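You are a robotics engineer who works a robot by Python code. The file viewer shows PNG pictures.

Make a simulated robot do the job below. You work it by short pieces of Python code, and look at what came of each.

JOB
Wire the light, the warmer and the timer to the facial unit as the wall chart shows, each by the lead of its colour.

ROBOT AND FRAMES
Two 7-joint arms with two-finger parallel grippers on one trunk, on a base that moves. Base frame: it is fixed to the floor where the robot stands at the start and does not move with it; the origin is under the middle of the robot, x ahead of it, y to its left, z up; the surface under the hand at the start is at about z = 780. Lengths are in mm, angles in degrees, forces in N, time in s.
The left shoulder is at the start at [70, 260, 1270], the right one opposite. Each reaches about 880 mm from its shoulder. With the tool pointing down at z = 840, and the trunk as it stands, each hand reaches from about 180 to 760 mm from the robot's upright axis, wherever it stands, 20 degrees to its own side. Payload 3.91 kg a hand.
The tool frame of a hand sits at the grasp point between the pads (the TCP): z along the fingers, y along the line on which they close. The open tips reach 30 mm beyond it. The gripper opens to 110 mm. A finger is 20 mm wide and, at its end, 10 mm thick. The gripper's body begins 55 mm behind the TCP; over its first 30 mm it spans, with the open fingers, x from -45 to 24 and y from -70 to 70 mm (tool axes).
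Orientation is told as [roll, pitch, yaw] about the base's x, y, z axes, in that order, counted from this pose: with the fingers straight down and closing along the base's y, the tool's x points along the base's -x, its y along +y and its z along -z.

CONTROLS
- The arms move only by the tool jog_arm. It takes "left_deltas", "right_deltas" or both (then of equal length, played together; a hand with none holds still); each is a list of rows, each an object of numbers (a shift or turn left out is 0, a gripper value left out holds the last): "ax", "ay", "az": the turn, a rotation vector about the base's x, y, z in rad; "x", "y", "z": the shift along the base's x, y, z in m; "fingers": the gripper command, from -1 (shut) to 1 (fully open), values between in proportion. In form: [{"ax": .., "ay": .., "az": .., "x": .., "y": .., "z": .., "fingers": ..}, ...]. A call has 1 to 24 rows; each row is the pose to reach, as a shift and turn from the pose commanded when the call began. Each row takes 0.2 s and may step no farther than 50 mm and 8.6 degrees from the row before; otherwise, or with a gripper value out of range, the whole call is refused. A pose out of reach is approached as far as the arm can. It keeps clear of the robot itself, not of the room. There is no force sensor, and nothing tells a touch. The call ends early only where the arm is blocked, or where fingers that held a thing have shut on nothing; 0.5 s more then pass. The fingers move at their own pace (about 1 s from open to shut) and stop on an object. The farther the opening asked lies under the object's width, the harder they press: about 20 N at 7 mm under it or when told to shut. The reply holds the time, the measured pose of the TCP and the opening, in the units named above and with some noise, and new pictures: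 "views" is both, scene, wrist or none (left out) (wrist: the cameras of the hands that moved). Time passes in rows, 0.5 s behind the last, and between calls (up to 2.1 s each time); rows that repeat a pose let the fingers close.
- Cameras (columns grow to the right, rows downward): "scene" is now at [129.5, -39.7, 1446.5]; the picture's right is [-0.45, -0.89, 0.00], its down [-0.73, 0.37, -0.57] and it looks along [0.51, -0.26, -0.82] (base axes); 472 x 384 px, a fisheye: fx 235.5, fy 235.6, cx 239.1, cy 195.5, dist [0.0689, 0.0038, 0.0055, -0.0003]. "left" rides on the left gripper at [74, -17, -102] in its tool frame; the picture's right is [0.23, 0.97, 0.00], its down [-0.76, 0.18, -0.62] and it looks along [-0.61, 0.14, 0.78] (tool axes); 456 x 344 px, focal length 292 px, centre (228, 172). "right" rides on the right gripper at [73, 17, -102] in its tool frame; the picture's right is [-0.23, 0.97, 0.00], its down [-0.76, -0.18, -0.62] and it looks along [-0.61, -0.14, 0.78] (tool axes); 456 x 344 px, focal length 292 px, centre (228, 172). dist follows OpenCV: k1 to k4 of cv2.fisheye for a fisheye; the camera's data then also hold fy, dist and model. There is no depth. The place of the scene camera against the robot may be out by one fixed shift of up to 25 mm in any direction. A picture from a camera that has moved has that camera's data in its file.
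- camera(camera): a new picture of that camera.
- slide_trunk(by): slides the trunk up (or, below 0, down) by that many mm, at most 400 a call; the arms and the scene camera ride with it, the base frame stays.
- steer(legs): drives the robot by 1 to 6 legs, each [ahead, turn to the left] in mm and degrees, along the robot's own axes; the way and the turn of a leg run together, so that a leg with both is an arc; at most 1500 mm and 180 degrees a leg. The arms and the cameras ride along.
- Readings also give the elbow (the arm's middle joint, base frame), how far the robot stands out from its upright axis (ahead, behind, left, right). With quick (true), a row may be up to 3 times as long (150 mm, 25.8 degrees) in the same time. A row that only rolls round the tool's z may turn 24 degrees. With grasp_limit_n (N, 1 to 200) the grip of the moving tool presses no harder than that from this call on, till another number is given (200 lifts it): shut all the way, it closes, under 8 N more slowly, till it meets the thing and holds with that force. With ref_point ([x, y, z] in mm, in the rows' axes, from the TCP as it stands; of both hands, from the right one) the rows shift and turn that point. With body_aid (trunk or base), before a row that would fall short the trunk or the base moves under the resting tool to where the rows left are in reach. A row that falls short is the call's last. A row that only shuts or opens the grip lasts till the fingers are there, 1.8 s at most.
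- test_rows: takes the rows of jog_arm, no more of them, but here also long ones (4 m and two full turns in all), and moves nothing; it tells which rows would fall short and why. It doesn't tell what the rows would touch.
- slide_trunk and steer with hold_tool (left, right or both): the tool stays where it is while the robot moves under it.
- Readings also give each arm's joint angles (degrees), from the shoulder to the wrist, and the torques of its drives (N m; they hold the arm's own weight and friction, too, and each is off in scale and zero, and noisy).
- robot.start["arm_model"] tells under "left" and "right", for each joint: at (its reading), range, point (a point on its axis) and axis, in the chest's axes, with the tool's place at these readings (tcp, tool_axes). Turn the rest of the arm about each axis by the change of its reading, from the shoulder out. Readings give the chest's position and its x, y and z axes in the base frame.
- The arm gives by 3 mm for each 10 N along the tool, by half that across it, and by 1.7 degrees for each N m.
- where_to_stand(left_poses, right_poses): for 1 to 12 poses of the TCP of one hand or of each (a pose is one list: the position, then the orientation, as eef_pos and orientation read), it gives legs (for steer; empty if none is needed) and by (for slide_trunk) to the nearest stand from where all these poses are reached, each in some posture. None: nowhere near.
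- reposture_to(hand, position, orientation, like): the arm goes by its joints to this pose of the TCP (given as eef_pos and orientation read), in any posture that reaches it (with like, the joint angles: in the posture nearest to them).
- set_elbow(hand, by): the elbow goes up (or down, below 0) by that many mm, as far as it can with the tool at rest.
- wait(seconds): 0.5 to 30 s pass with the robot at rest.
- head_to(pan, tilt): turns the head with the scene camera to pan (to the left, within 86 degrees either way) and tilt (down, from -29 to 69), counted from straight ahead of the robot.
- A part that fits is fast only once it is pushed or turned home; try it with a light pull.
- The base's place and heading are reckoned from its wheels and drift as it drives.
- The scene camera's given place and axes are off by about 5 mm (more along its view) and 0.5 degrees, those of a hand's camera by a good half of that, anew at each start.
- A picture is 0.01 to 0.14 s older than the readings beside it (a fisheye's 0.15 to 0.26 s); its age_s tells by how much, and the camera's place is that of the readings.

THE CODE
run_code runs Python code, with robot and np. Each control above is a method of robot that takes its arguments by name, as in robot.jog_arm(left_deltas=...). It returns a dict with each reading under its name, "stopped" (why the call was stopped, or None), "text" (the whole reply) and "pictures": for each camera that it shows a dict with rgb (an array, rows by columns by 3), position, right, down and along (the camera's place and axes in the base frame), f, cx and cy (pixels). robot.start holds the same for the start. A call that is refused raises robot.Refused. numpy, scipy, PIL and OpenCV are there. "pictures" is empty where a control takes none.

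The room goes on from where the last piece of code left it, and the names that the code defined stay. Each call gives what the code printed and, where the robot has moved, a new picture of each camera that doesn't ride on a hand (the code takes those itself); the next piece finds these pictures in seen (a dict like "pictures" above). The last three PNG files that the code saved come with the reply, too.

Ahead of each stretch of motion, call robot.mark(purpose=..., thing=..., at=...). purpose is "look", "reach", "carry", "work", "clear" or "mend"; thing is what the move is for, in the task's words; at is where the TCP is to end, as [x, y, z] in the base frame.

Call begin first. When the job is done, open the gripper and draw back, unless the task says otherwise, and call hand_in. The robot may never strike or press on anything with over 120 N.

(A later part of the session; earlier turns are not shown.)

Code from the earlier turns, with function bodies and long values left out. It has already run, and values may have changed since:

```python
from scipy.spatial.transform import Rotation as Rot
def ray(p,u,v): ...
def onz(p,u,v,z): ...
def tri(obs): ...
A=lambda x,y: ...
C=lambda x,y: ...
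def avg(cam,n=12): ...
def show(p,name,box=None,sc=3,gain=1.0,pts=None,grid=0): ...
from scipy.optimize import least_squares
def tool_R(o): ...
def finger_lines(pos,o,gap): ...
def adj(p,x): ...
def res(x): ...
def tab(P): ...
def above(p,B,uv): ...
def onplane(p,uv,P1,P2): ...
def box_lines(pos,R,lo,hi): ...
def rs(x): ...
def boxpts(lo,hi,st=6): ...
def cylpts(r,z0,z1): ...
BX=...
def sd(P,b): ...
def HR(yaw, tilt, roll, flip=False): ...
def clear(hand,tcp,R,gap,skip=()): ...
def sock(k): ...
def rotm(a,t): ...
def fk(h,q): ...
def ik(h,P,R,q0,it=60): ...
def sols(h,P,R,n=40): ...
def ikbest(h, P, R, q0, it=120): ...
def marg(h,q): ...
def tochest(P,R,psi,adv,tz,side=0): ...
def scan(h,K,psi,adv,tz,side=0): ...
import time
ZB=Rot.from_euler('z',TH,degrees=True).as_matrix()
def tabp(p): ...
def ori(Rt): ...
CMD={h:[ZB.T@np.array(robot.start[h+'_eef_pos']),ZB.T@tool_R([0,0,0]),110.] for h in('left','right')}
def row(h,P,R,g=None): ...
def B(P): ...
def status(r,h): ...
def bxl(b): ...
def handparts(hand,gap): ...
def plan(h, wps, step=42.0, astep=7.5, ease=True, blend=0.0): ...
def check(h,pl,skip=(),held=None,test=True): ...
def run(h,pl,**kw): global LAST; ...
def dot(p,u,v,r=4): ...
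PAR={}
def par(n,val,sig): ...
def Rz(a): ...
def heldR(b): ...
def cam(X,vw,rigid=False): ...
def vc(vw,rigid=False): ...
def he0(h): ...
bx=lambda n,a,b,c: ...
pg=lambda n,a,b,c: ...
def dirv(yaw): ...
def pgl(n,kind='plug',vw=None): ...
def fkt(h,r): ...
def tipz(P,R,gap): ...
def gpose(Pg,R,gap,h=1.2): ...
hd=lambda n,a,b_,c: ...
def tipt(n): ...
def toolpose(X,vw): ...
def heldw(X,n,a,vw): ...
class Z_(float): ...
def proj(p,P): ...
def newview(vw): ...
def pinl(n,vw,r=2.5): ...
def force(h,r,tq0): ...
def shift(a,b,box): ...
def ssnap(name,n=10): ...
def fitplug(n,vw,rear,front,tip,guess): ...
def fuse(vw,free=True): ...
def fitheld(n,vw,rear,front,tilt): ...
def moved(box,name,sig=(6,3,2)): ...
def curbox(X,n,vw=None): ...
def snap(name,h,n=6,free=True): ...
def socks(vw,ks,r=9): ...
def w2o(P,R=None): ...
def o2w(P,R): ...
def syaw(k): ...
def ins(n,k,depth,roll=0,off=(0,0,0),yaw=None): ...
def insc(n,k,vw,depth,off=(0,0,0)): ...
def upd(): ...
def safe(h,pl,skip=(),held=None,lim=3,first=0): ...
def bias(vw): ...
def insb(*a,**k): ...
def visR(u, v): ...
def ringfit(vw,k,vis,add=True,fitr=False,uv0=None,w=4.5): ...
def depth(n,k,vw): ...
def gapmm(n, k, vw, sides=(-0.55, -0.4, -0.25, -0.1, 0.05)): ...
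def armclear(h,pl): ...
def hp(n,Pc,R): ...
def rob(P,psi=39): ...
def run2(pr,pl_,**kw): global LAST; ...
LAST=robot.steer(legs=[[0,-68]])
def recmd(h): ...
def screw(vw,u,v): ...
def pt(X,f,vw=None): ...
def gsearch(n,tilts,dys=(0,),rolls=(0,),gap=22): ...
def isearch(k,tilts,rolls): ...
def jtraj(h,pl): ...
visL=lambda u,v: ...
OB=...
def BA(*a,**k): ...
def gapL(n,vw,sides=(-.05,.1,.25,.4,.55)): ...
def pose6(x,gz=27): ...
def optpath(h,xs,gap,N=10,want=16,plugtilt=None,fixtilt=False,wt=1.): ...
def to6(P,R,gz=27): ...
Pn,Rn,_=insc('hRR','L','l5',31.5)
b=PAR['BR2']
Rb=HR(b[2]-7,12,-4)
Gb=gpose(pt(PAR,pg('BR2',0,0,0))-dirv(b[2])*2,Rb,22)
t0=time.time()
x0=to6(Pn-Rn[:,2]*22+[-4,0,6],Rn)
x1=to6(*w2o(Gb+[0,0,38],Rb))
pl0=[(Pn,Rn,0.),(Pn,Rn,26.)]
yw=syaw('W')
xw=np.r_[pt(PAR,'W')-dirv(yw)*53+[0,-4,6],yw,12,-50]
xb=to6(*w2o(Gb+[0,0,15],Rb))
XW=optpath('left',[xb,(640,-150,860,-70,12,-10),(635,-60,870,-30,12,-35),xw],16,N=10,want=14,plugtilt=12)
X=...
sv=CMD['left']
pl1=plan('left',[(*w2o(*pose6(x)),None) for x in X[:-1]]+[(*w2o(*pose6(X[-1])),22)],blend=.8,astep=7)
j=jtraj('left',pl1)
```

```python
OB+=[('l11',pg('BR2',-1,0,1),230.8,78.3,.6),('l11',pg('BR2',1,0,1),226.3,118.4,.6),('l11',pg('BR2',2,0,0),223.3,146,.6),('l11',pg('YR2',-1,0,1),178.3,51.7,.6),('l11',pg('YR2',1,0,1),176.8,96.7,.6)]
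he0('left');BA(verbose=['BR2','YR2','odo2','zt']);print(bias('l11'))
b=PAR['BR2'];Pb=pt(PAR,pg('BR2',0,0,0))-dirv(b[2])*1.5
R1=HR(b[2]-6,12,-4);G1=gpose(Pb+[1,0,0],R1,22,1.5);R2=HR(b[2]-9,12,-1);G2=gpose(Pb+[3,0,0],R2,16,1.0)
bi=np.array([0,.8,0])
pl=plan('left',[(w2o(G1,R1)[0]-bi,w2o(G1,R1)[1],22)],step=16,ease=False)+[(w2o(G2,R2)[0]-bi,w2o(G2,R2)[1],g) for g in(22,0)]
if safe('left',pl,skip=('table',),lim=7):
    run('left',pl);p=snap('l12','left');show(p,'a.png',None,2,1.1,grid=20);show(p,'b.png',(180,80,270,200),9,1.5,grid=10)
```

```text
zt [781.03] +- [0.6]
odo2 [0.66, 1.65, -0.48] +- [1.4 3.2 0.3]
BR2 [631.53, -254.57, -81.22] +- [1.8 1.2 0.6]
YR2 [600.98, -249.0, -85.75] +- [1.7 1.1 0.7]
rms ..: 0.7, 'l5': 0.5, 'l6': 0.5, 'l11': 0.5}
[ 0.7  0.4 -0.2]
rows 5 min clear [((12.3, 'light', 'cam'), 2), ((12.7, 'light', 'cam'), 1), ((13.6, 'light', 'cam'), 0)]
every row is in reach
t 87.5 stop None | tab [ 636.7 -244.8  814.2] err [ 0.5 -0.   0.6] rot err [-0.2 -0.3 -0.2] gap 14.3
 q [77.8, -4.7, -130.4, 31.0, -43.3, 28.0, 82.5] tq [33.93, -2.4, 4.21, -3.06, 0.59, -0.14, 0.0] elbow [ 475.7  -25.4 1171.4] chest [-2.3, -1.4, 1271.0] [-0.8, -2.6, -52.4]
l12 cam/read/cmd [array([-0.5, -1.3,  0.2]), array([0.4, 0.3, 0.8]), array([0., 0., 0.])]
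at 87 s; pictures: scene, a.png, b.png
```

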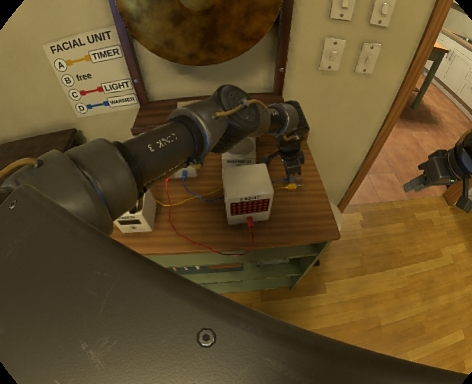

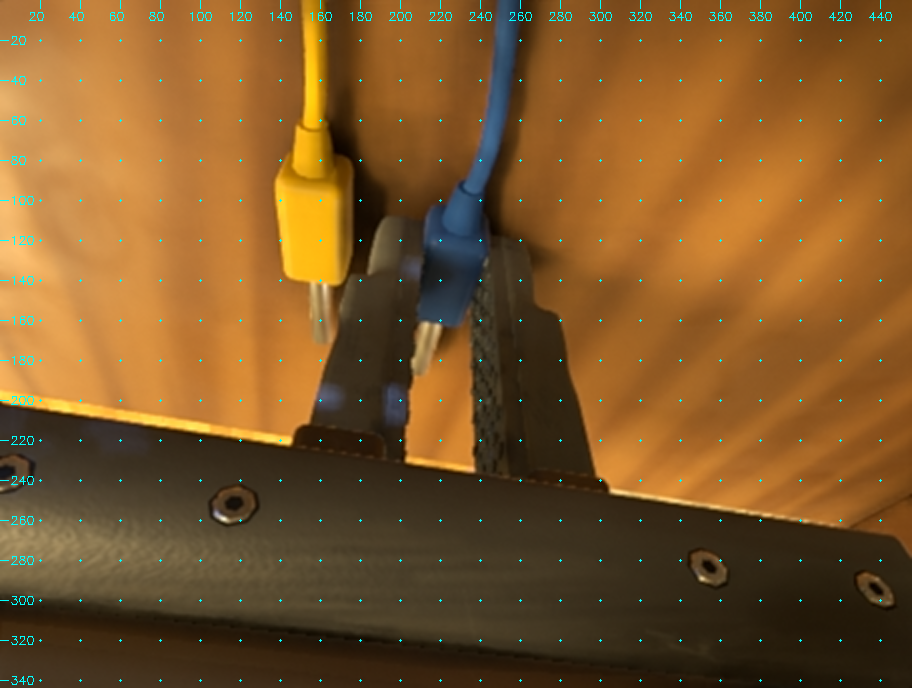

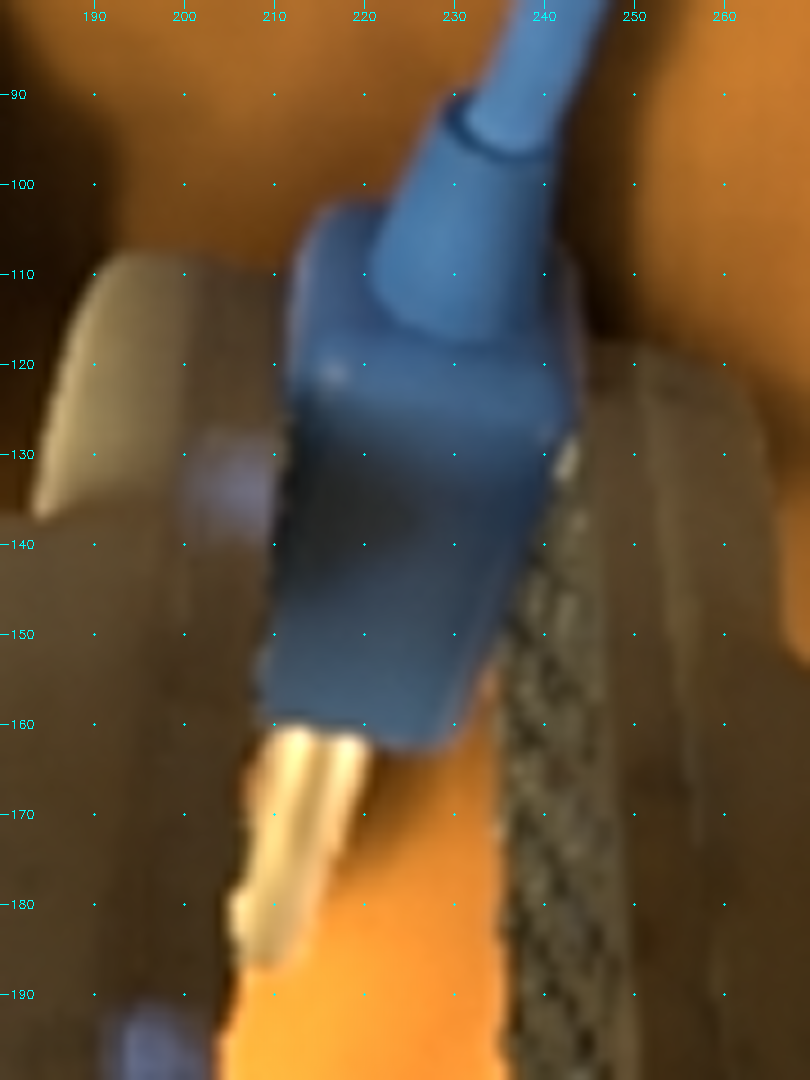

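```python
fitheld('hBR','l12',(227.3,122),(217.3,161.2),12);OB+=[('l12',hd('hBR',2,0,0),209.5,185.5,.5)]
he0('left');BA(verbose=['hBR']);upd()
xb=to6(CMD['left'][0]+[0,0,15],CMD['left'][1]);xw=to6(*ins('hBR','W',-7,-50,(0,-4,6)));print(xw)
for guess in([xb,(640,-180,870,-75,12,-5),(635,-90,885,-35,12,-25),xw],[xb,(650,-130,850,-85,12,0),(635,-30,860,-45,12,-25),xw]):
    XW=optpath('left',guess,16,N=12,want=20,plugtilt=12,wt=1.5)
    pl=plan('left',[(*w2o(*pose6(x)),None) for x in XW],step=30,astep=6)
    print(XW.round());print([clear('left',*o2w(P,R),16) for P,R,g in pl],jtraj('left',pl),armclear('left',pl))
    if guess[1][0]==640:XW1=XW
XW2=XW
```

```text
hBR [0.12, -0.26, 26.75, 12.31, 0.57, 0.54] +- [0.6 0.2 0.8 0.3 0.3 0.9]
rms .. 0.5, 'l6': 0.5, 'l11': 0.5, 'l12': 0.6}
[635.1 -68.7 821.4  -6.   13.  -50.5]
[[ 634. -254.  802.  -90.   12.   -1.]
 [ 633. -232.  817.  -90.   10.   -3.]
 [ 628. -213.  832.  -87.    8.   -5.]
 [ 619. -199.  846.  -81.    9.   -6.]
 [ 620. -186.  860.  -74.   10.   -7.]
 [ 626. -170.  869.  -65.   13.   -8.]
 [ 633. -145.  871.  -56.   15.   -9.]
 [ 631. -127.  873.  -49.   15.  -15.]
 [ 628. -112.  874.  -42.   14.  -22.]
 [ 626.  -99.  871.  -36.   13.  -28.]
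 [ 627.  -87.  866.  -29.   12.  -35.]
 [ 627.  -76.  855.  -22.   11.  -40.]
 [ 631.  -69.  840.  -14.   11.  -46.]
 [ 635.  -69.  821.   -6.   13.  -51.]]
[(14.4, 'light', 'cam'), (18.5, 'light', 'cam'), (18.6, 'shelf', 'body'), (19.7, 'shelf', 'body'), (17.1, 'light', 'rail'), (14.9, 'light', 'rail'), (16.5, 'light', 'fing'), (16.7, 'light', 'fing'), (19.5, 'light', 'fing'), (20.0, 'shelf', 'body'), (20.1, 'light', 'fing'), (20.6, 'light', 'fing'), (21.6, 'light', 'fing'), (21.4, 'shelf', 'wrist'), (20.0, 'light', 'rail'), (17.3, 'light', 'rail'), (14.9, 'light', 'rail'), (14.7, 'light', 'rail'), (12.6, 'light', 'rail'), (11.4, 'light', 'rail')] step 8 margin (18, 3) end [ 54.  53. -89.  90. -13.   1. 142.] ((47, 'shelf', 16), array([ 54.,  53., -89.,  90., -13.,   1., 142.]))
[[ 634. -254.  802.  -90.   12.   -1.]
 [ 637. -230.  813.  -91.   11.   -0.]
 [ 642. -203.  825.  -91.   10.    0.]
 [ 656. -161.  832.  -92.   11.    0.]
 [ 645. -112.  861.  -91.   12.    2.]
 [ 635.  -88.  867.  -83.   12.   -0.]
 [ 645.  -66.  844.  -73.   11.  -10.]
 [ 636.  -52.  851.  -62.   12.  -16.]
 [ 632.  -39.  858.  -51.   12.  -21.]
 [ 628.  -33.  868.  -41.   13.  -26.]
 [ 626.  -42.  854.  -32.   13.  -33.]
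 [ 631.  -50.  845.  -23.   12.  -39.]
 [ 633.  -60.  832.  -15.   12.  -45.]
 [ 635.  -69.  821.   -6.   13.  -51.]]
[(14.4, 'light', 'cam'), (19.8, 'light', 'cam'), (16.2, 'light', 'body'), (7.6, 'light', 'body'), (1.8, 'shelf', 'body'), (7.2, 'light', 'rail'), (7.1, 'light', 'rail'), (10.2, 'light', 'rail'), (3.6, 'shelf', 'body'), (6.3, 'shelf', 'body'), (7.8, 'shelf', 'wrist'), (9.0, 'shelf', 'wrist'), (9.8, 'shelf', 'wrist'), (11.6, 'shelf', 'wrist'), (14.1, 'shelf', 'body'), (18.1, 'shelf', 'body'), (16.6, 'shelf', 'wrist'), (16.0, 'light', 'rail'), (14.9, 'light', 'rail'), (15.5, 'light', 'rail'), (14.9, 'light', 'rail'), (14.6, 'light', 'rail'), (12.4, 'light', 'rail'), (11.4, 'light', 'rail')] step 11 margin (18, 3) end [ 56.  53. -94.  90. -10.   1. 143.] ((46, 'shelf', 20), array([ 56.,  53., -94.,  90., -10.,   1., 143.]))
at 87 s; pictures: none, as the robot has not moved
```

```python
pl=plan('left',[(*w2o(*pose6(x)),None) for x in XW1[:-1]],step=30,astep=6)
robot.mark(purpose='carry',thing='plug of the blue lead to the warmer',at=B(ins('hBR','W',0,-50)[0]))
if safe('left',pl,held=16,lim=7):
    run('left',pl);p=snap('l13','left')
    show(vc('l13'),'a.png',None,2.8,1.3,pts=[pt(PAR,'W')]+bxl(BX['warm']),grid=20);show(p,'b.png',(180,80,320,230),7,1.5,grid=10)
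```

```text
rows 18 min clear [((14.4, 'light', 'cam'), 0), ((14.7, 'light', 'rail'), 16), ((14.9, 'light', 'rail'), 5)]
every row is in reach
t 91.8 stop None | tab [631.5 -44.3 857.5] err [ 0.8  1.7 -1.2] rot err [-0.   0.1 -0.2] gap 14.2
 q [60.5, 51.7, -89.3, 88.2, -25.7, 7.2, 137.9] tq [21.99, 2.38, 11.01, 4.11, 1.2, 0.61, -0.09] elbow [ 515.1  330.7 1142.3] chest [-0.3, 0.6, 1269.0] [-0.8, -2.6, -52.4]
l13 cam/read/cmd [array([ 1.9,  1.7, -1.4]), array([ 1.1,  1.9, -0.4]), array([0., 0., 0.])]
at 92 s; pictures: scene, a.png, b.png
```

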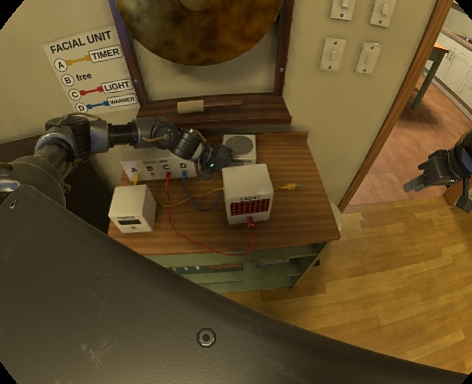

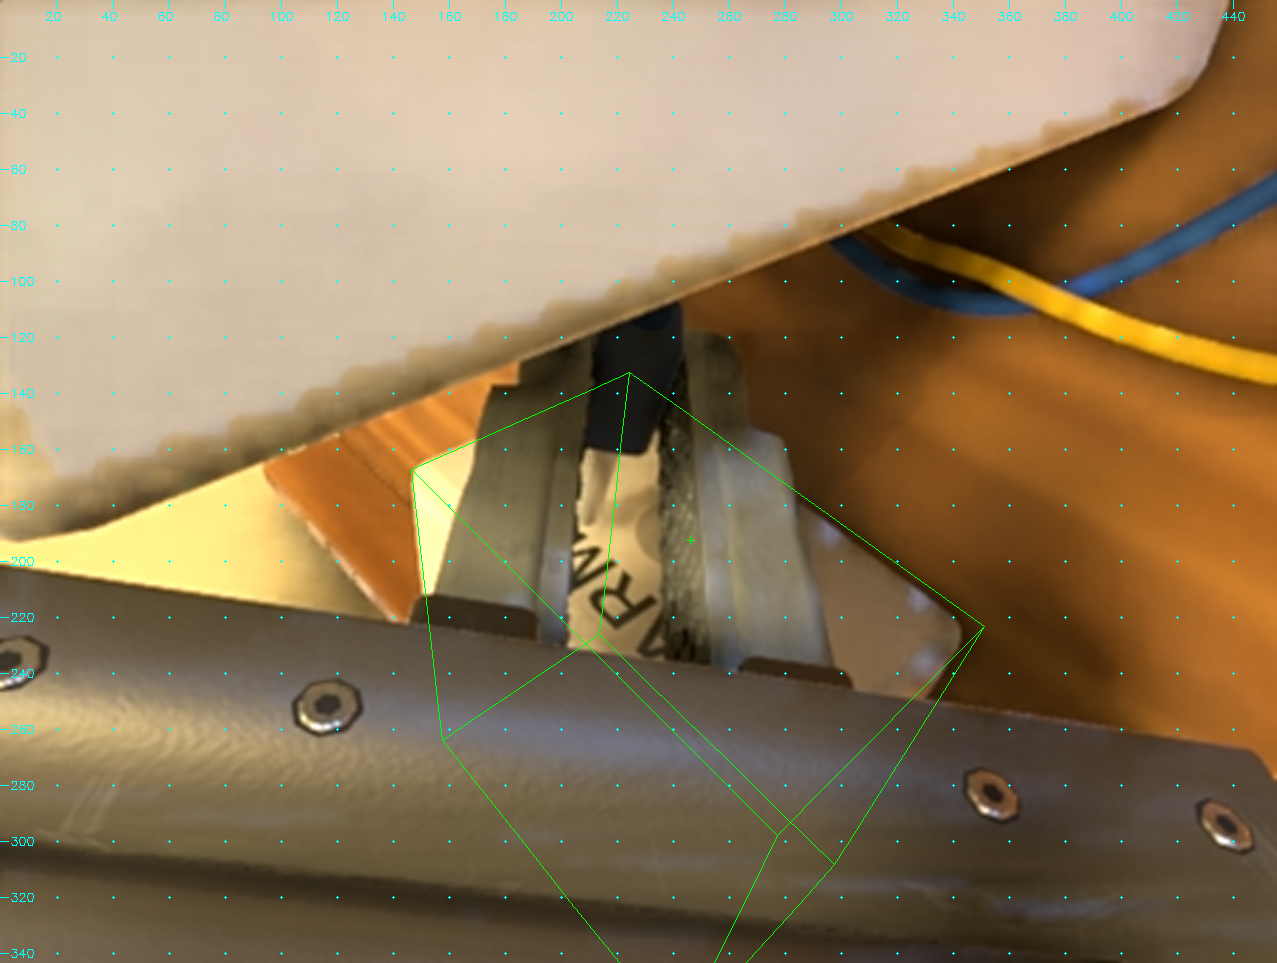

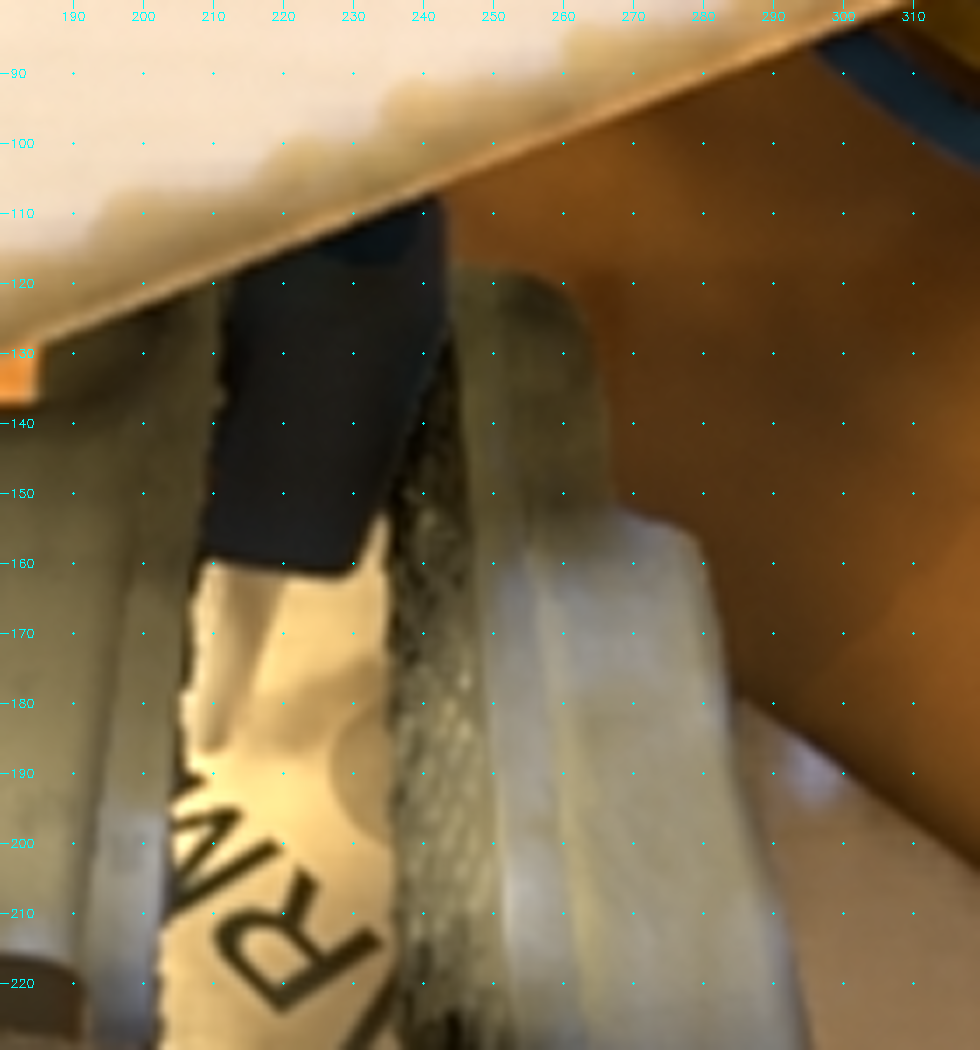

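```python
ringfit('l13','W',lambda u,v:u<233,uv0=(244.5,190.5));BA(verbose=['odo2','warm','dW']);bi=bias('l13');print(bi)
P1,R1=ins('hBR','W',-6.5,-50,(0,-3,4));pl=plan('left',[(P1-bi,R1,None)],step=12,astep=4)
print(armclear('left',pl))
if safe('left',pl,held=16,lim=6):
    run('left',pl);p=snap('l14','left',free=False)
    show(vc('l14'),'a.png',None,2.8,1.3,pts=[pt(PAR,'W')]+bxl(BX['warm']),grid=20);show(p,'b.png',(180,100,270,220),9,1.5,grid=10)
    ringfit('l14','W',lambda u,v:visL(u,v) and (v>190 or u>218));he0('left');BA(verbose=['hBR','warm','dW']);print(heldw(PAR,'hBR',2,'l14')-pt(PAR,'W'))
    c=ssnap('s9');show(c,'c.png',(150,120,320,260),7,1.5,grid=10)
```

```text
l13 W n 21 shift [-2.8 -2.1] r 11.03 rms 0.11
warm [686.78, -69.31, -5.01, 118.09, 127.33, 72.24] +- [0.9 0.8 0.5 1.3 1.6 1.5]
dW [-0.22, -0.41, -0.29] +- [0.8 0.9 0.6]
odo2 [0.71, -0.42, -0.19] +- [1.1 2.9 0.3]
rms ..0.6, 'l11': 0.5, 'l12': 0.6, 'l13': 0.2}
[ 0.7  1.1 -1.4]
((47, 'shelf', 0), array([ 53.,  52., -87.,  90., -14.,   0., 141.]))
rows 4 min clear [((10.8, 'light', 'rail'), 3), ((11.7, 'light', 'rail'), 2), ((13.5, 'light', 'rail'), 1)]
every row is in reach
t 93.5 stop None | tab [630.6 -45.3 836.7] err [ 0.1  0.8 -0.9] rot err [ 0.2 -0.2 -0.2] gap 14.2
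 q [52.6, 52.4, -86.7, 90.3, -14.3, 0.2, 140.7] tq [21.84, 3.17, 9.45, 4.63, 1.88, 0.42, 0.01] elbow [ 496.4  344.3 1114.9] chest [-0.4, 0.5, 1268.7] [-0.8, -2.6, -52.4]
l14 cam/read/cmd [array([ 0.4, -0.6, -1.2]), array([0., 0., 0.])]
l14 W n 32 shift [1.7 0.2] r 11.03 rms 0.1
warm [686.78, -69.32, -5.01, 118.22, 127.41, 72.14] +- [0.9 0.8 0.5 1.2 1.6 1.5]
dW [-0.22, -0.34, -0.39] +- [0.8 0.9 0.6]
hBR [0.02, -0.25, 26.83, 12.31, 0.57, 0.53] +- [0.6 0.2 0.8 0.3 0.3 0.9]
rms ..0.5, 'l12': 0.6, 'l13': 0.5, 'l14': 0.4}
[-6.9 -4.1  4.5]
at 94 s; pictures: scene, a.png, b.png, c.png
```

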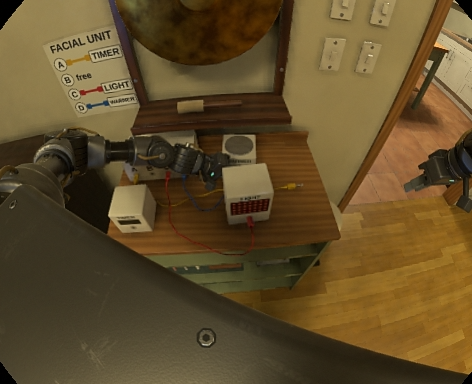

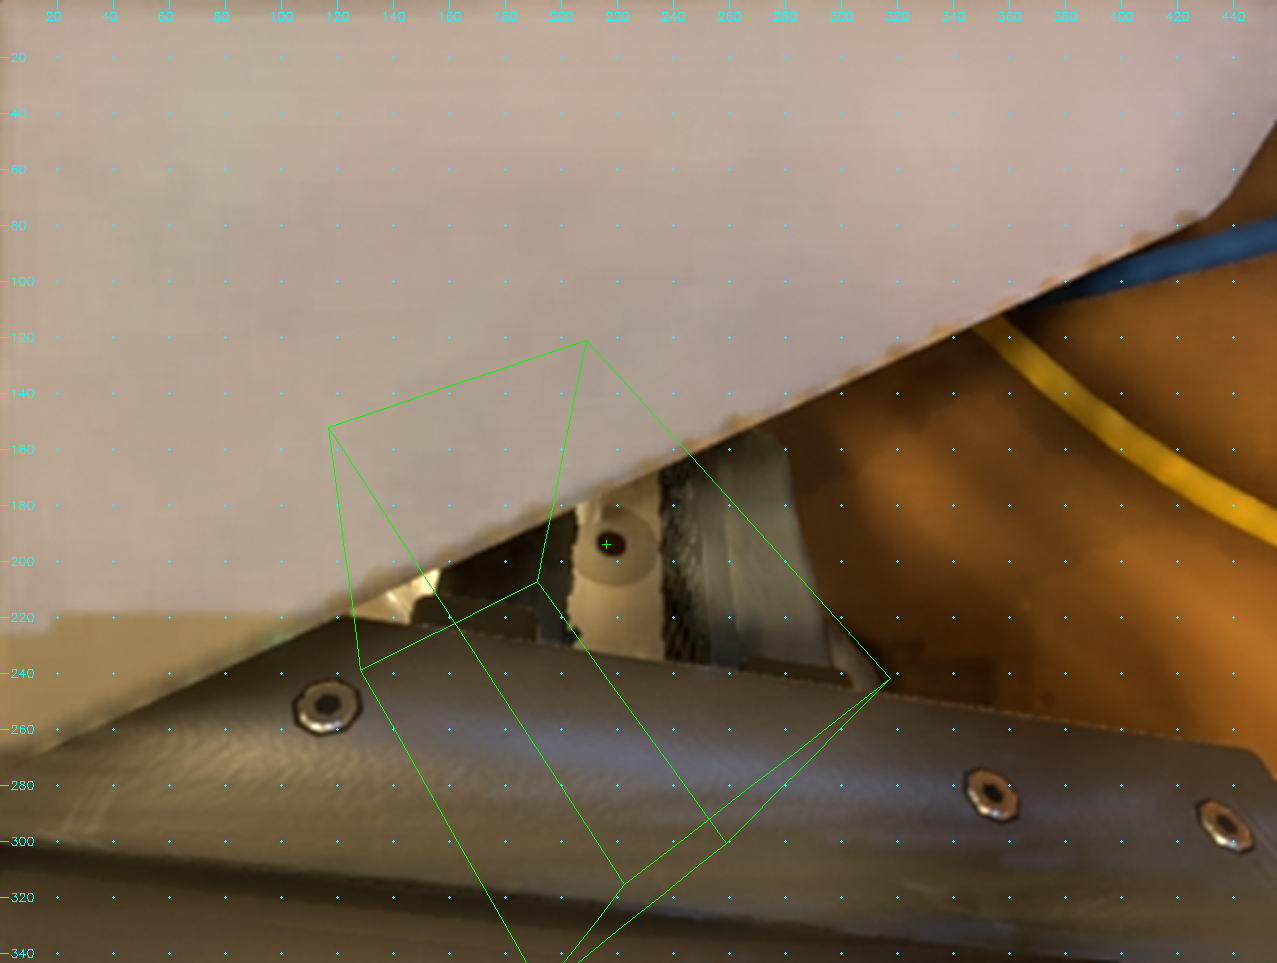

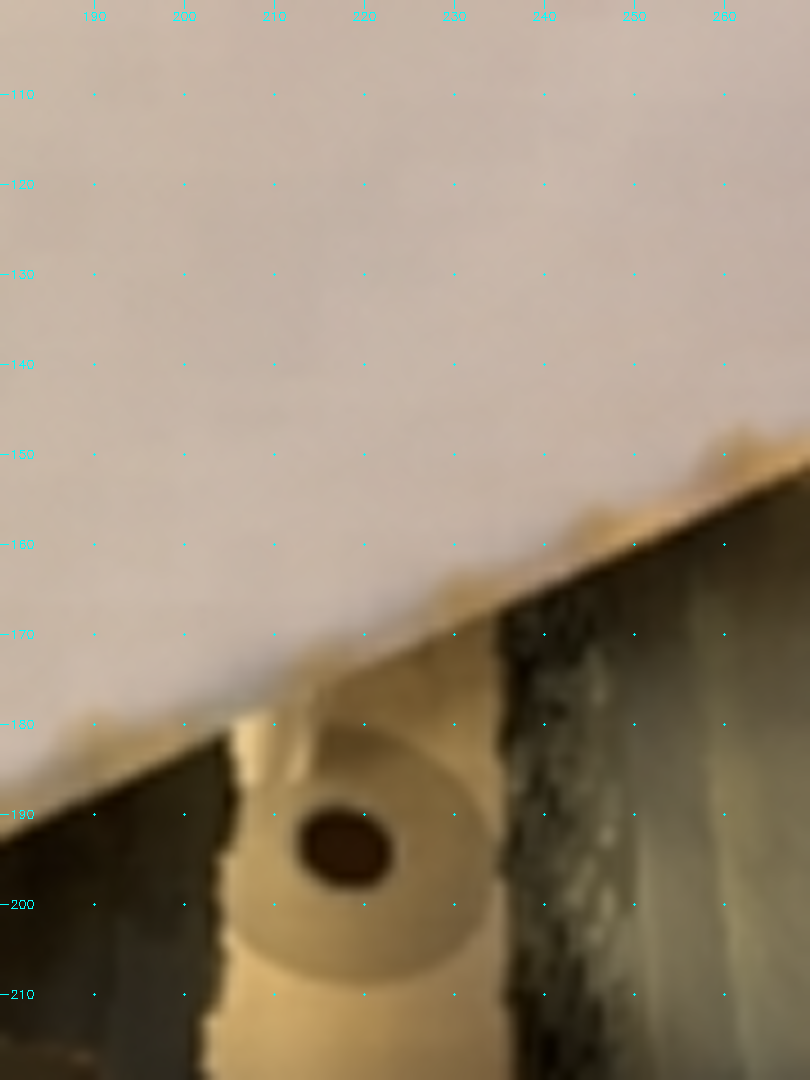

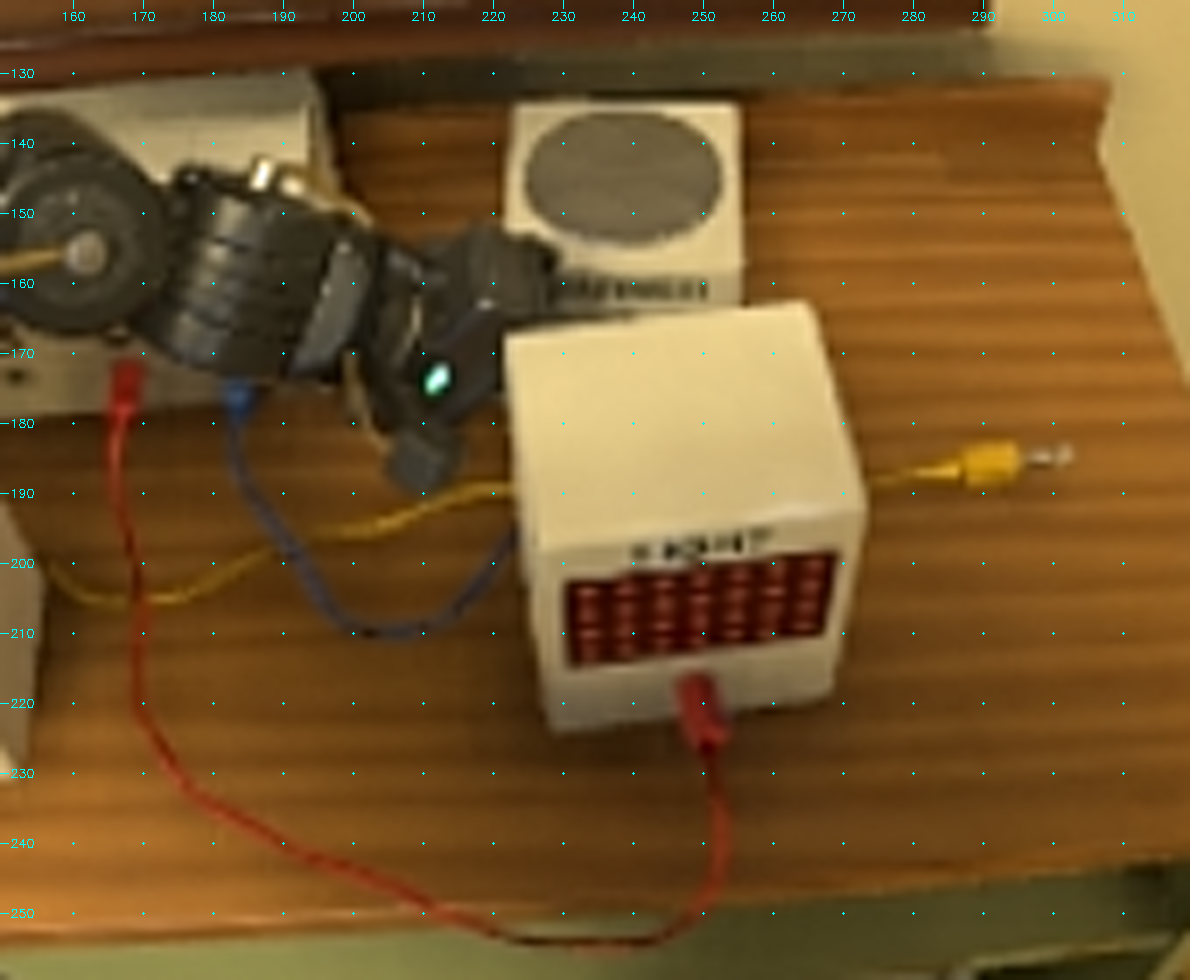

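```python
TQL=np.array(LAST['left_joint torques'])
robot.mark(purpose='work',thing='plug of the blue lead into the warmer',at=B(insc('hBR','W','l14',31)[0]))
off=(0,-.2,.2)
pl=[insc('hBR','W','l14',d,off) for d in(-5,-2.5,1,5,10)];ex=[insc('hBR','W','l14',d,off) for d in(18,25,30,33,35.5)]
print(armclear('left',pl+ex))
if safe('left',pl+ex[:3],held=16,skip=('warm',)):
    run('left',pl);F=force('left',LAST,TQL);print(F);p=snap('l15','left',free=False)
    ringfit('l15','W',visL);BA(['n_l15']);e=heldw(PAR,'hBR',2,'l15')-pt(PAR,'W');print(e)
    show(vc('l15'),'a.png',(180,90,270,210),7,1.5,pts=[pt(PAR,'W')],grid=10)
    if F[0]<5.5 and e[0]>7:
        run('left',ex);print(force('left',LAST,TQL));p=snap('l16','left',free=False)
        show(vc('l16'),'b.png',(120,70,330,240),6,1.7,pts=[pt(PAR,'W')],grid=10)
        print(heldw(PAR,'hBR',2,'l16')-pt(PAR,'W'),gapL('hBR','l16'))
        c=ssnap('s10');print('warm',shift('s9','s10',(232,131,260,152)),'light',shift('s9','s10',(228,194,272,210)))
```

```text
((30, 'shelf', 9), array([ 55.,  49., -87.,  80., -16.,   7., 140.]))
rows 8 min clear [((11.6, 'unit', 'body'), 7), ((11.9, 'unit', 'body'), 6), ((13.0, 'light', 'body'), 0)]
every row is in reach
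t 95.0 stop None | tab [645.8 -42.  832.4] err [-1.5  1.  -0.9] rot err [ 0.1 -0.2  0.2] gap 14.2
 q [52.6, 51.6, -86.2, 86.7, -14.6, 2.7, 140.2] tq [23.41, 3.12, 9.51, 3.74, 1.75, 0.55, 0.06] elbow [ 502.7  341.7 1112.6] chest [-0.5, 0.5, 1268.7] [-0.8, -2.6, -52.4]
[-0.3  0.7  0.5]
l15 cam/read/cmd [array([-0.2,  1.4,  0.5]), array([0., 0., 0.])]
l15 W n 31 shift [0.8 1.7] r 11.03 rms 0.13
rms ..0.6, 'l13': 0.5, 'l14': 0.4, 'l15': 0.6}
[8.1 0.6 0.3]
t 96.3 stop None | tab [667.8 -43.  833.3] err [-4.9  2.1 -0. ] rot err [ 0.   0.2 -0.3] gap 14.2
 q [54.1, 49.7, -85.7, 80.8, -16.9, 7.1, 139.8] tq [28.71, 5.11, 12.25, -0.07, 3.92, -1.16, 0.06] elbow [ 503.9  329.9 1111. ] chest [-1.0, 1.8, 1268.9] [-0.8, -2.6, -52.4]
[10.7 -2.  -0.3]
l16 cam/read/cmd [array([-1.7, -0.2, -0.3]), array([0., 0., 0.])]
[29.2 -1.3  0.4] ([0.05, 0.8], 0.8)
warm [0.99, 0.0, -0.0] light [0.99, 0.0, -0.1]
at 96 s; pictures: scene, a.png, b.png
```

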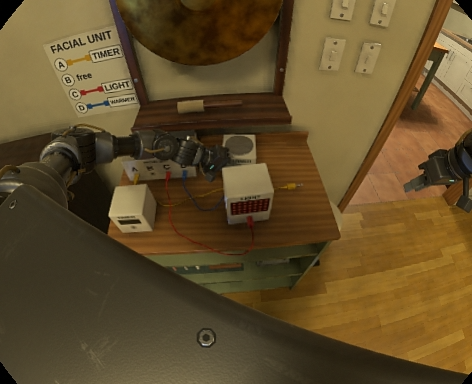

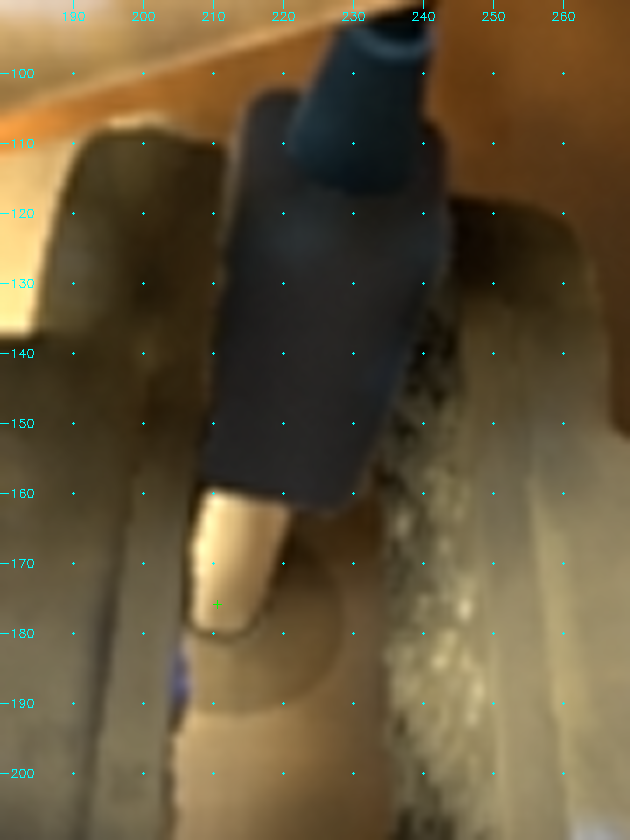

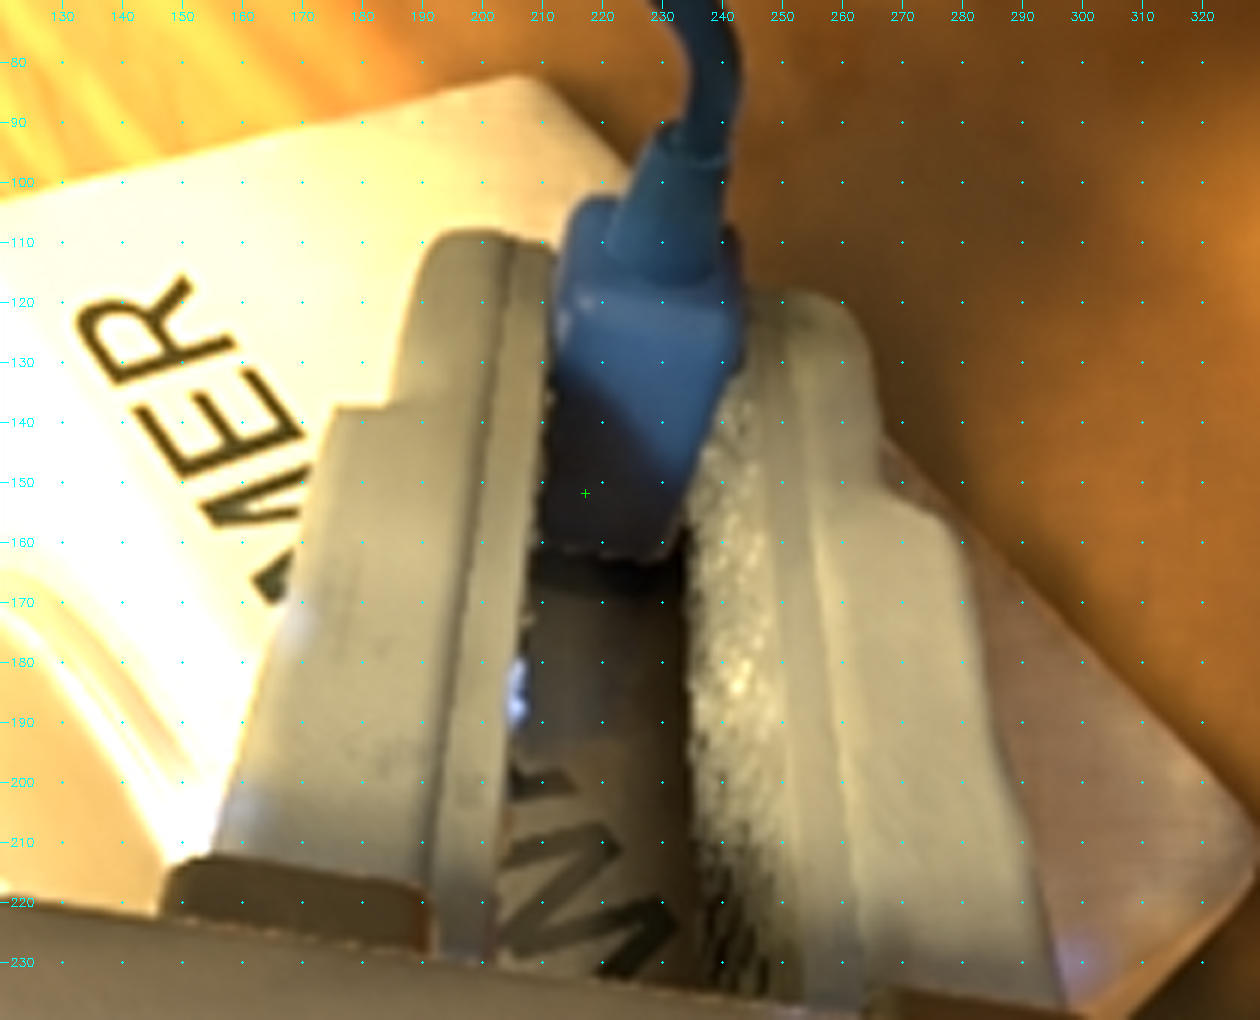

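```python
run('left',[insc('hBR','W','l14',38,off)]);print(force('left',LAST,TQL));p=snap('l17','left',free=False)
sh=shift('l16','l17',(128,112,168,160));print('text',sh,'plug',shift('l16','l17',(214,96,242,126)),gapL('hBR','l17'))
c=ssnap('s11',6);print('warm',shift('s9','s11',(232,131,260,152)),'light',shift('s9','s11',(228,194,272,210)))
e=(ZB.T@np.array(LAST['left_eef_pos'])-CMD['left'][0])[0];neutral=38+e+.3;print(neutral)
if abs(sh[2])<.8:
    run('left',[insc('hBR','W','l14',d,off) for d in(neutral+1,neutral-4.3)]);print(force('left',LAST,TQL));p=snap('l18','left',free=False)
    print('text',shift('l17','l18',(128,112,168,160)),'plug',shift('l17','l18',(214,96,242,126)),gapL('hBR','l18'))
show(p,'b.png',(120,40,330,240),5,1.7,grid=10)
gsearch('YR2',(10,13,16),(-8,-14),(-6,-10));isearch('T',(12,14,16),(-10,-20,-30))
```

```text
t 96.8 stop None | tab [668.5 -43.2 833.3] err [-6.7  2.1 -0. ] rot err [ 0.2  0.4 -0.5] gap 14.2
 q [54.3, 49.5, -85.7, 80.3, -17.3, 7.6, 139.8] tq [30.85, 4.24, 13.01, -2.04, 4.7, -1.96, 0.06] elbow [ 505.3  324.3 1113.2] chest [-1.6, 1.3, 1268.8] [-0.8, -2.6, -52.4]
[16.2 -6.  -3.6]
l17 cam/read/cmd [array([-1.3, -0.9, -0.4]), array([0., 0., 0.])]
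text [1.0, 0.0, 0.2] plug [0.99, 0.0, -0.2] ([0.3, 0.9], 0.7)
warm [0.99, 0.0, -0.0] light [0.99, 0.0, -0.2]
31.584924342346472
t 97.5 stop None | tab [667.7 -44.9 832.3] err [ 3.2 -0.5 -1. ] rot err [ 0.2 -0.2  0.3] gap 14.2
 q [54.9, 50.2, -87.7, 82.4, -15.0, 5.6, 140.9] tq [21.61, 2.65, 8.57, 6.77, 1.15, 1.58, -0.02] elbow [ 506.2  329.3 1116.6] chest [2.2, -1.3, 1268.8] [-0.6, -2.8, -52.4]
[-6.3  2.8  3.7]
l18 cam/read/cmd [array([-0.5, -0. , -0.2]), array([0., 0., 0.])]
text [0.99, 0.0, 0.3] plug [0.99, 0.0, -0.0] ([0.3, 1.45], 1.2)
YR2 10 [(-8, -6, (2.3, 'light', 'cam')), (-8, -10, (10.4, 'light', 'cam')), (-14, -6, (13.4, 'light', 'cam')), (-14, -10, (15.1, 'shelf', 'wrist'))]
YR2 13 [(-8, -6, (2.2, 'light', 'cam')), (-8, -10, (9.7, 'light', 'cam')), (-14, -6, (13.5, 'light', 'cam')), (-14, -10, (13.5, 'shelf', 'wrist'))]
YR2 16 [(-8, -6, (2.3, 'light', 'cam')), (-8, -10, (9.5, 'light', 'cam')), (-14, -6, (14.1, 'light', 'cam')), (-14, -10, (11.5, 'shelf', 'wrist'))]
T 12 [(-10, (10.9, 'timer', 'rail')), (-20, (9.4, 'timer', 'rail')), (-30, (5.6, 'timer', 'motor'))]
T 14 [(-10, (13.6, 'timer', 'rail')), (-20, (12.1, 'timer', 'motor')), (-30, (6.3, 'timer', 'motor'))]
T 16 [(-10, (16.4, 'timer', 'rail')), (-20, (13.3, 'timer', 'motor')), (-30, (8.0, 'timer', 'motor'))]
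at 98 s; pictures: scene, b.png
```

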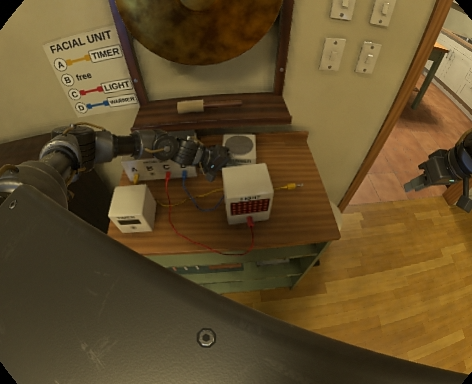

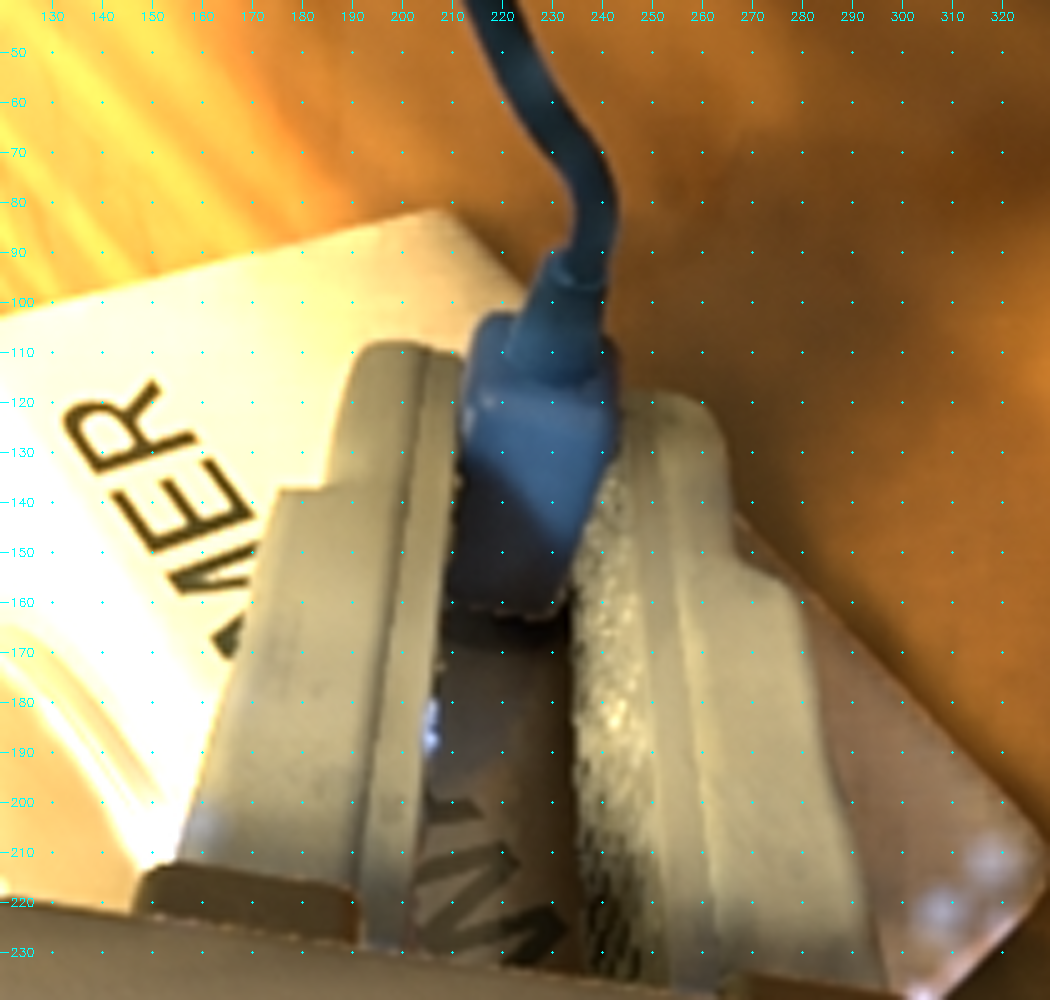

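```python
Pn,Rn,_=insc('hBR','W','l14',neutral+.5,off)
b=PAR['YR2'];Ry=HR(b[2]-14,15,-6);Gy=gpose(pt(PAR,pg('YR2',0,0,0))-dirv(b[2])*2,Ry,26)
x0=to6(Pn-Rn[:,2]*20+[-3,0,3],Rn);x1=to6(*w2o(Gy+[0,0,38],Ry))
X=optpath('left',[x0,XW1[10],XW1[7],XW1[4],x1],26,N=10,want=20,wt=1.5);print(X.round())
sv=CMD['left'];CMD['left']=[Pn,Rn,26.]
pl1=plan('left',[(*w2o(*pose6(x)),None) for x in X],step=32,astep=6.5);CMD['left']=sv
pl0=[(Pn,Rn,0.),(Pn,Rn,26.)]
# the seated plug as an obstacle
Wp=pt(PAR,'W');PL=np.array([Wp-dirv(syaw('W'))*s_ for s_ in range(0,45,4)]);F_=handparts('left',26)['fing']
print('to plug',[round(float(np.linalg.norm((o2w(P,R)[0]+F_@o2w(P,R)[1].T)[:,None]-PL,axis=2).min()),1) for P,R,g in pl0[1:]+pl1[:8]])
j=jtraj('left',pl1);print(j,armclear('left',pl1))
ok=safe('left',pl0+pl1,first=3,lim=8)
```

```text
[[ 668.  -53.  832.   -6.   13.  -51.]
 [ 658.  -64.  844.  -13.   14.  -44.]
 [ 650.  -80.  854.  -20.   15.  -37.]
 [ 645. -100.  861.  -27.   16.  -31.]
 [ 640. -120.  867.  -35.   17.  -25.]
 [ 636. -141.  870.  -42.   17.  -20.]
 [ 631. -161.  873.  -51.   17.  -16.]
 [ 626. -179.  873.  -60.   17.  -12.]
 [ 621. -196.  869.  -69.   17.  -10.]
 [ 616. -213.  862.  -79.   16.   -9.]
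 [ 610. -229.  849.  -89.   15.   -7.]
 [ 602. -246.  828.  -99.   15.   -6.]]
to plug [12.2, 15.2, 17.5, 17.9, 21.7, 30.1, 40.3, 52.3, 65.1]
step 6 margin (26, 3) end [  83.    3. -121.   48.  -48.   25.   75.] ((36, 'shelf', 0), array([  83.,    3., -121.,   48.,  -48.,   25.,   75.]))
rows 20 min clear [((5.9, 'unit', 'body'), 3), ((9.5, 'light', 'cam'), 18), ((11.5, 'light', 'cam'), 19)]
every row is in reach
at 98 s; pictures: scene
```

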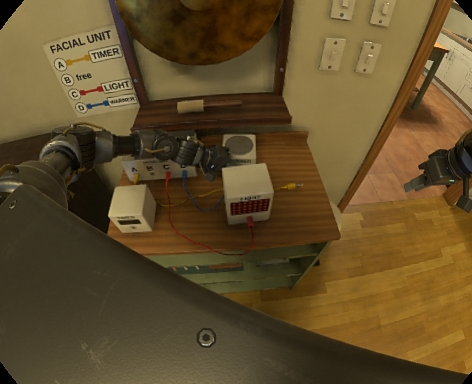

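```python
X[0]=to6(Pn-Rn[:,2]*17+[-11,0,2],Rn);X[1][0]-=4;X[-2][1]-=4;X[-2][3]-=2
sv=CMD['left'];CMD['left']=[Pn,Rn,26.]
pl1=plan('left',[(*w2o(*pose6(x)),None) for x in X],step=32,astep=6.5);CMD['left']=sv
print('to plug',[round(float(np.linalg.norm((o2w(P,R)[0]+F_@o2w(P,R)[1].T)[:,None]-PL,axis=2).min()),1) for P,R,g in pl0[1:]+pl1[:8]])
if safe('left',pl0+pl1,first=3,lim=8):
    robot.mark(purpose='clear',thing='plug of the blue lead in the warmer',at=B(pl1[3][0]))
    run('left',pl0+pl1[:4]);p=snap('l19','left');show(p,'c.png',(150,60,400,240),5,1.7,grid=10)
    robot.mark(purpose='reach',thing='other plug of the yellow lead',at=B(Gy))
    run('left',pl1[4:]);p=snap('l20','left')
    show(vc('l20'),'a.png',None,2.8,1.1,pts=pgl('YR2'),grid=20);show(p,'b.png',(170,20,290,160),8,1.1,grid=10)
```

```text
to plug [12.2, 13.4, 15.7, 17.8, 21.7, 30.0, 40.3, 52.3, 65.1]
rows 20 min clear [((9.3, 'unit', 'body'), 3), ((10.9, 'light', 'cam'), 18), ((11.5, 'light', 'cam'), 19)]
every row is in reach
t 99.3 stop None | tab [647.  -59.5 873.7] err [-1.3  0.2 -0.7] rot err [-0.1 -0.1 -0. ] gap 26.1
 q [66.9, 48.6, -91.1, 88.1, -33.4, 1.2, 136.7] tq [26.44, 1.2, 9.73, 2.53, 1.59, 0.38, 0.08] elbow [ 531.1  305.9 1162.1] chest [-0.5, -1.4, 1268.9] [-0.8, -2.6, -52.4]
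l19 cam/read/cmd [array([-1.2,  0.3, -0. ]), array([-1.4,  0.3, -0.2]), array([0., 0., 0.])]
t 102.6 stop None | tab [ 605.1 -237.   852.1] err [-1.2 -0.2 -1.6] rot err [-0.3 -0.1 -0.1] gap 26.1
 q [82.4, 3.5, -118.6, 47.1, -49.9, 24.0, 73.0] tq [35.32, -2.0, 6.82, -1.37, 0.78, 0.09, 0.03] elbow [ 513.1   11.3 1203.6] chest [-0.1, -0.9, 1269.2] [-0.8, -2.6, -52.4]
l20 cam/read/cmd [array([-0.4, -1.2, -1.6]), array([-1.2,  0.2, -1.5]), array([0., 0., 0.])]
at 103 s; pictures: scene, c.png, a.png, b.png
```

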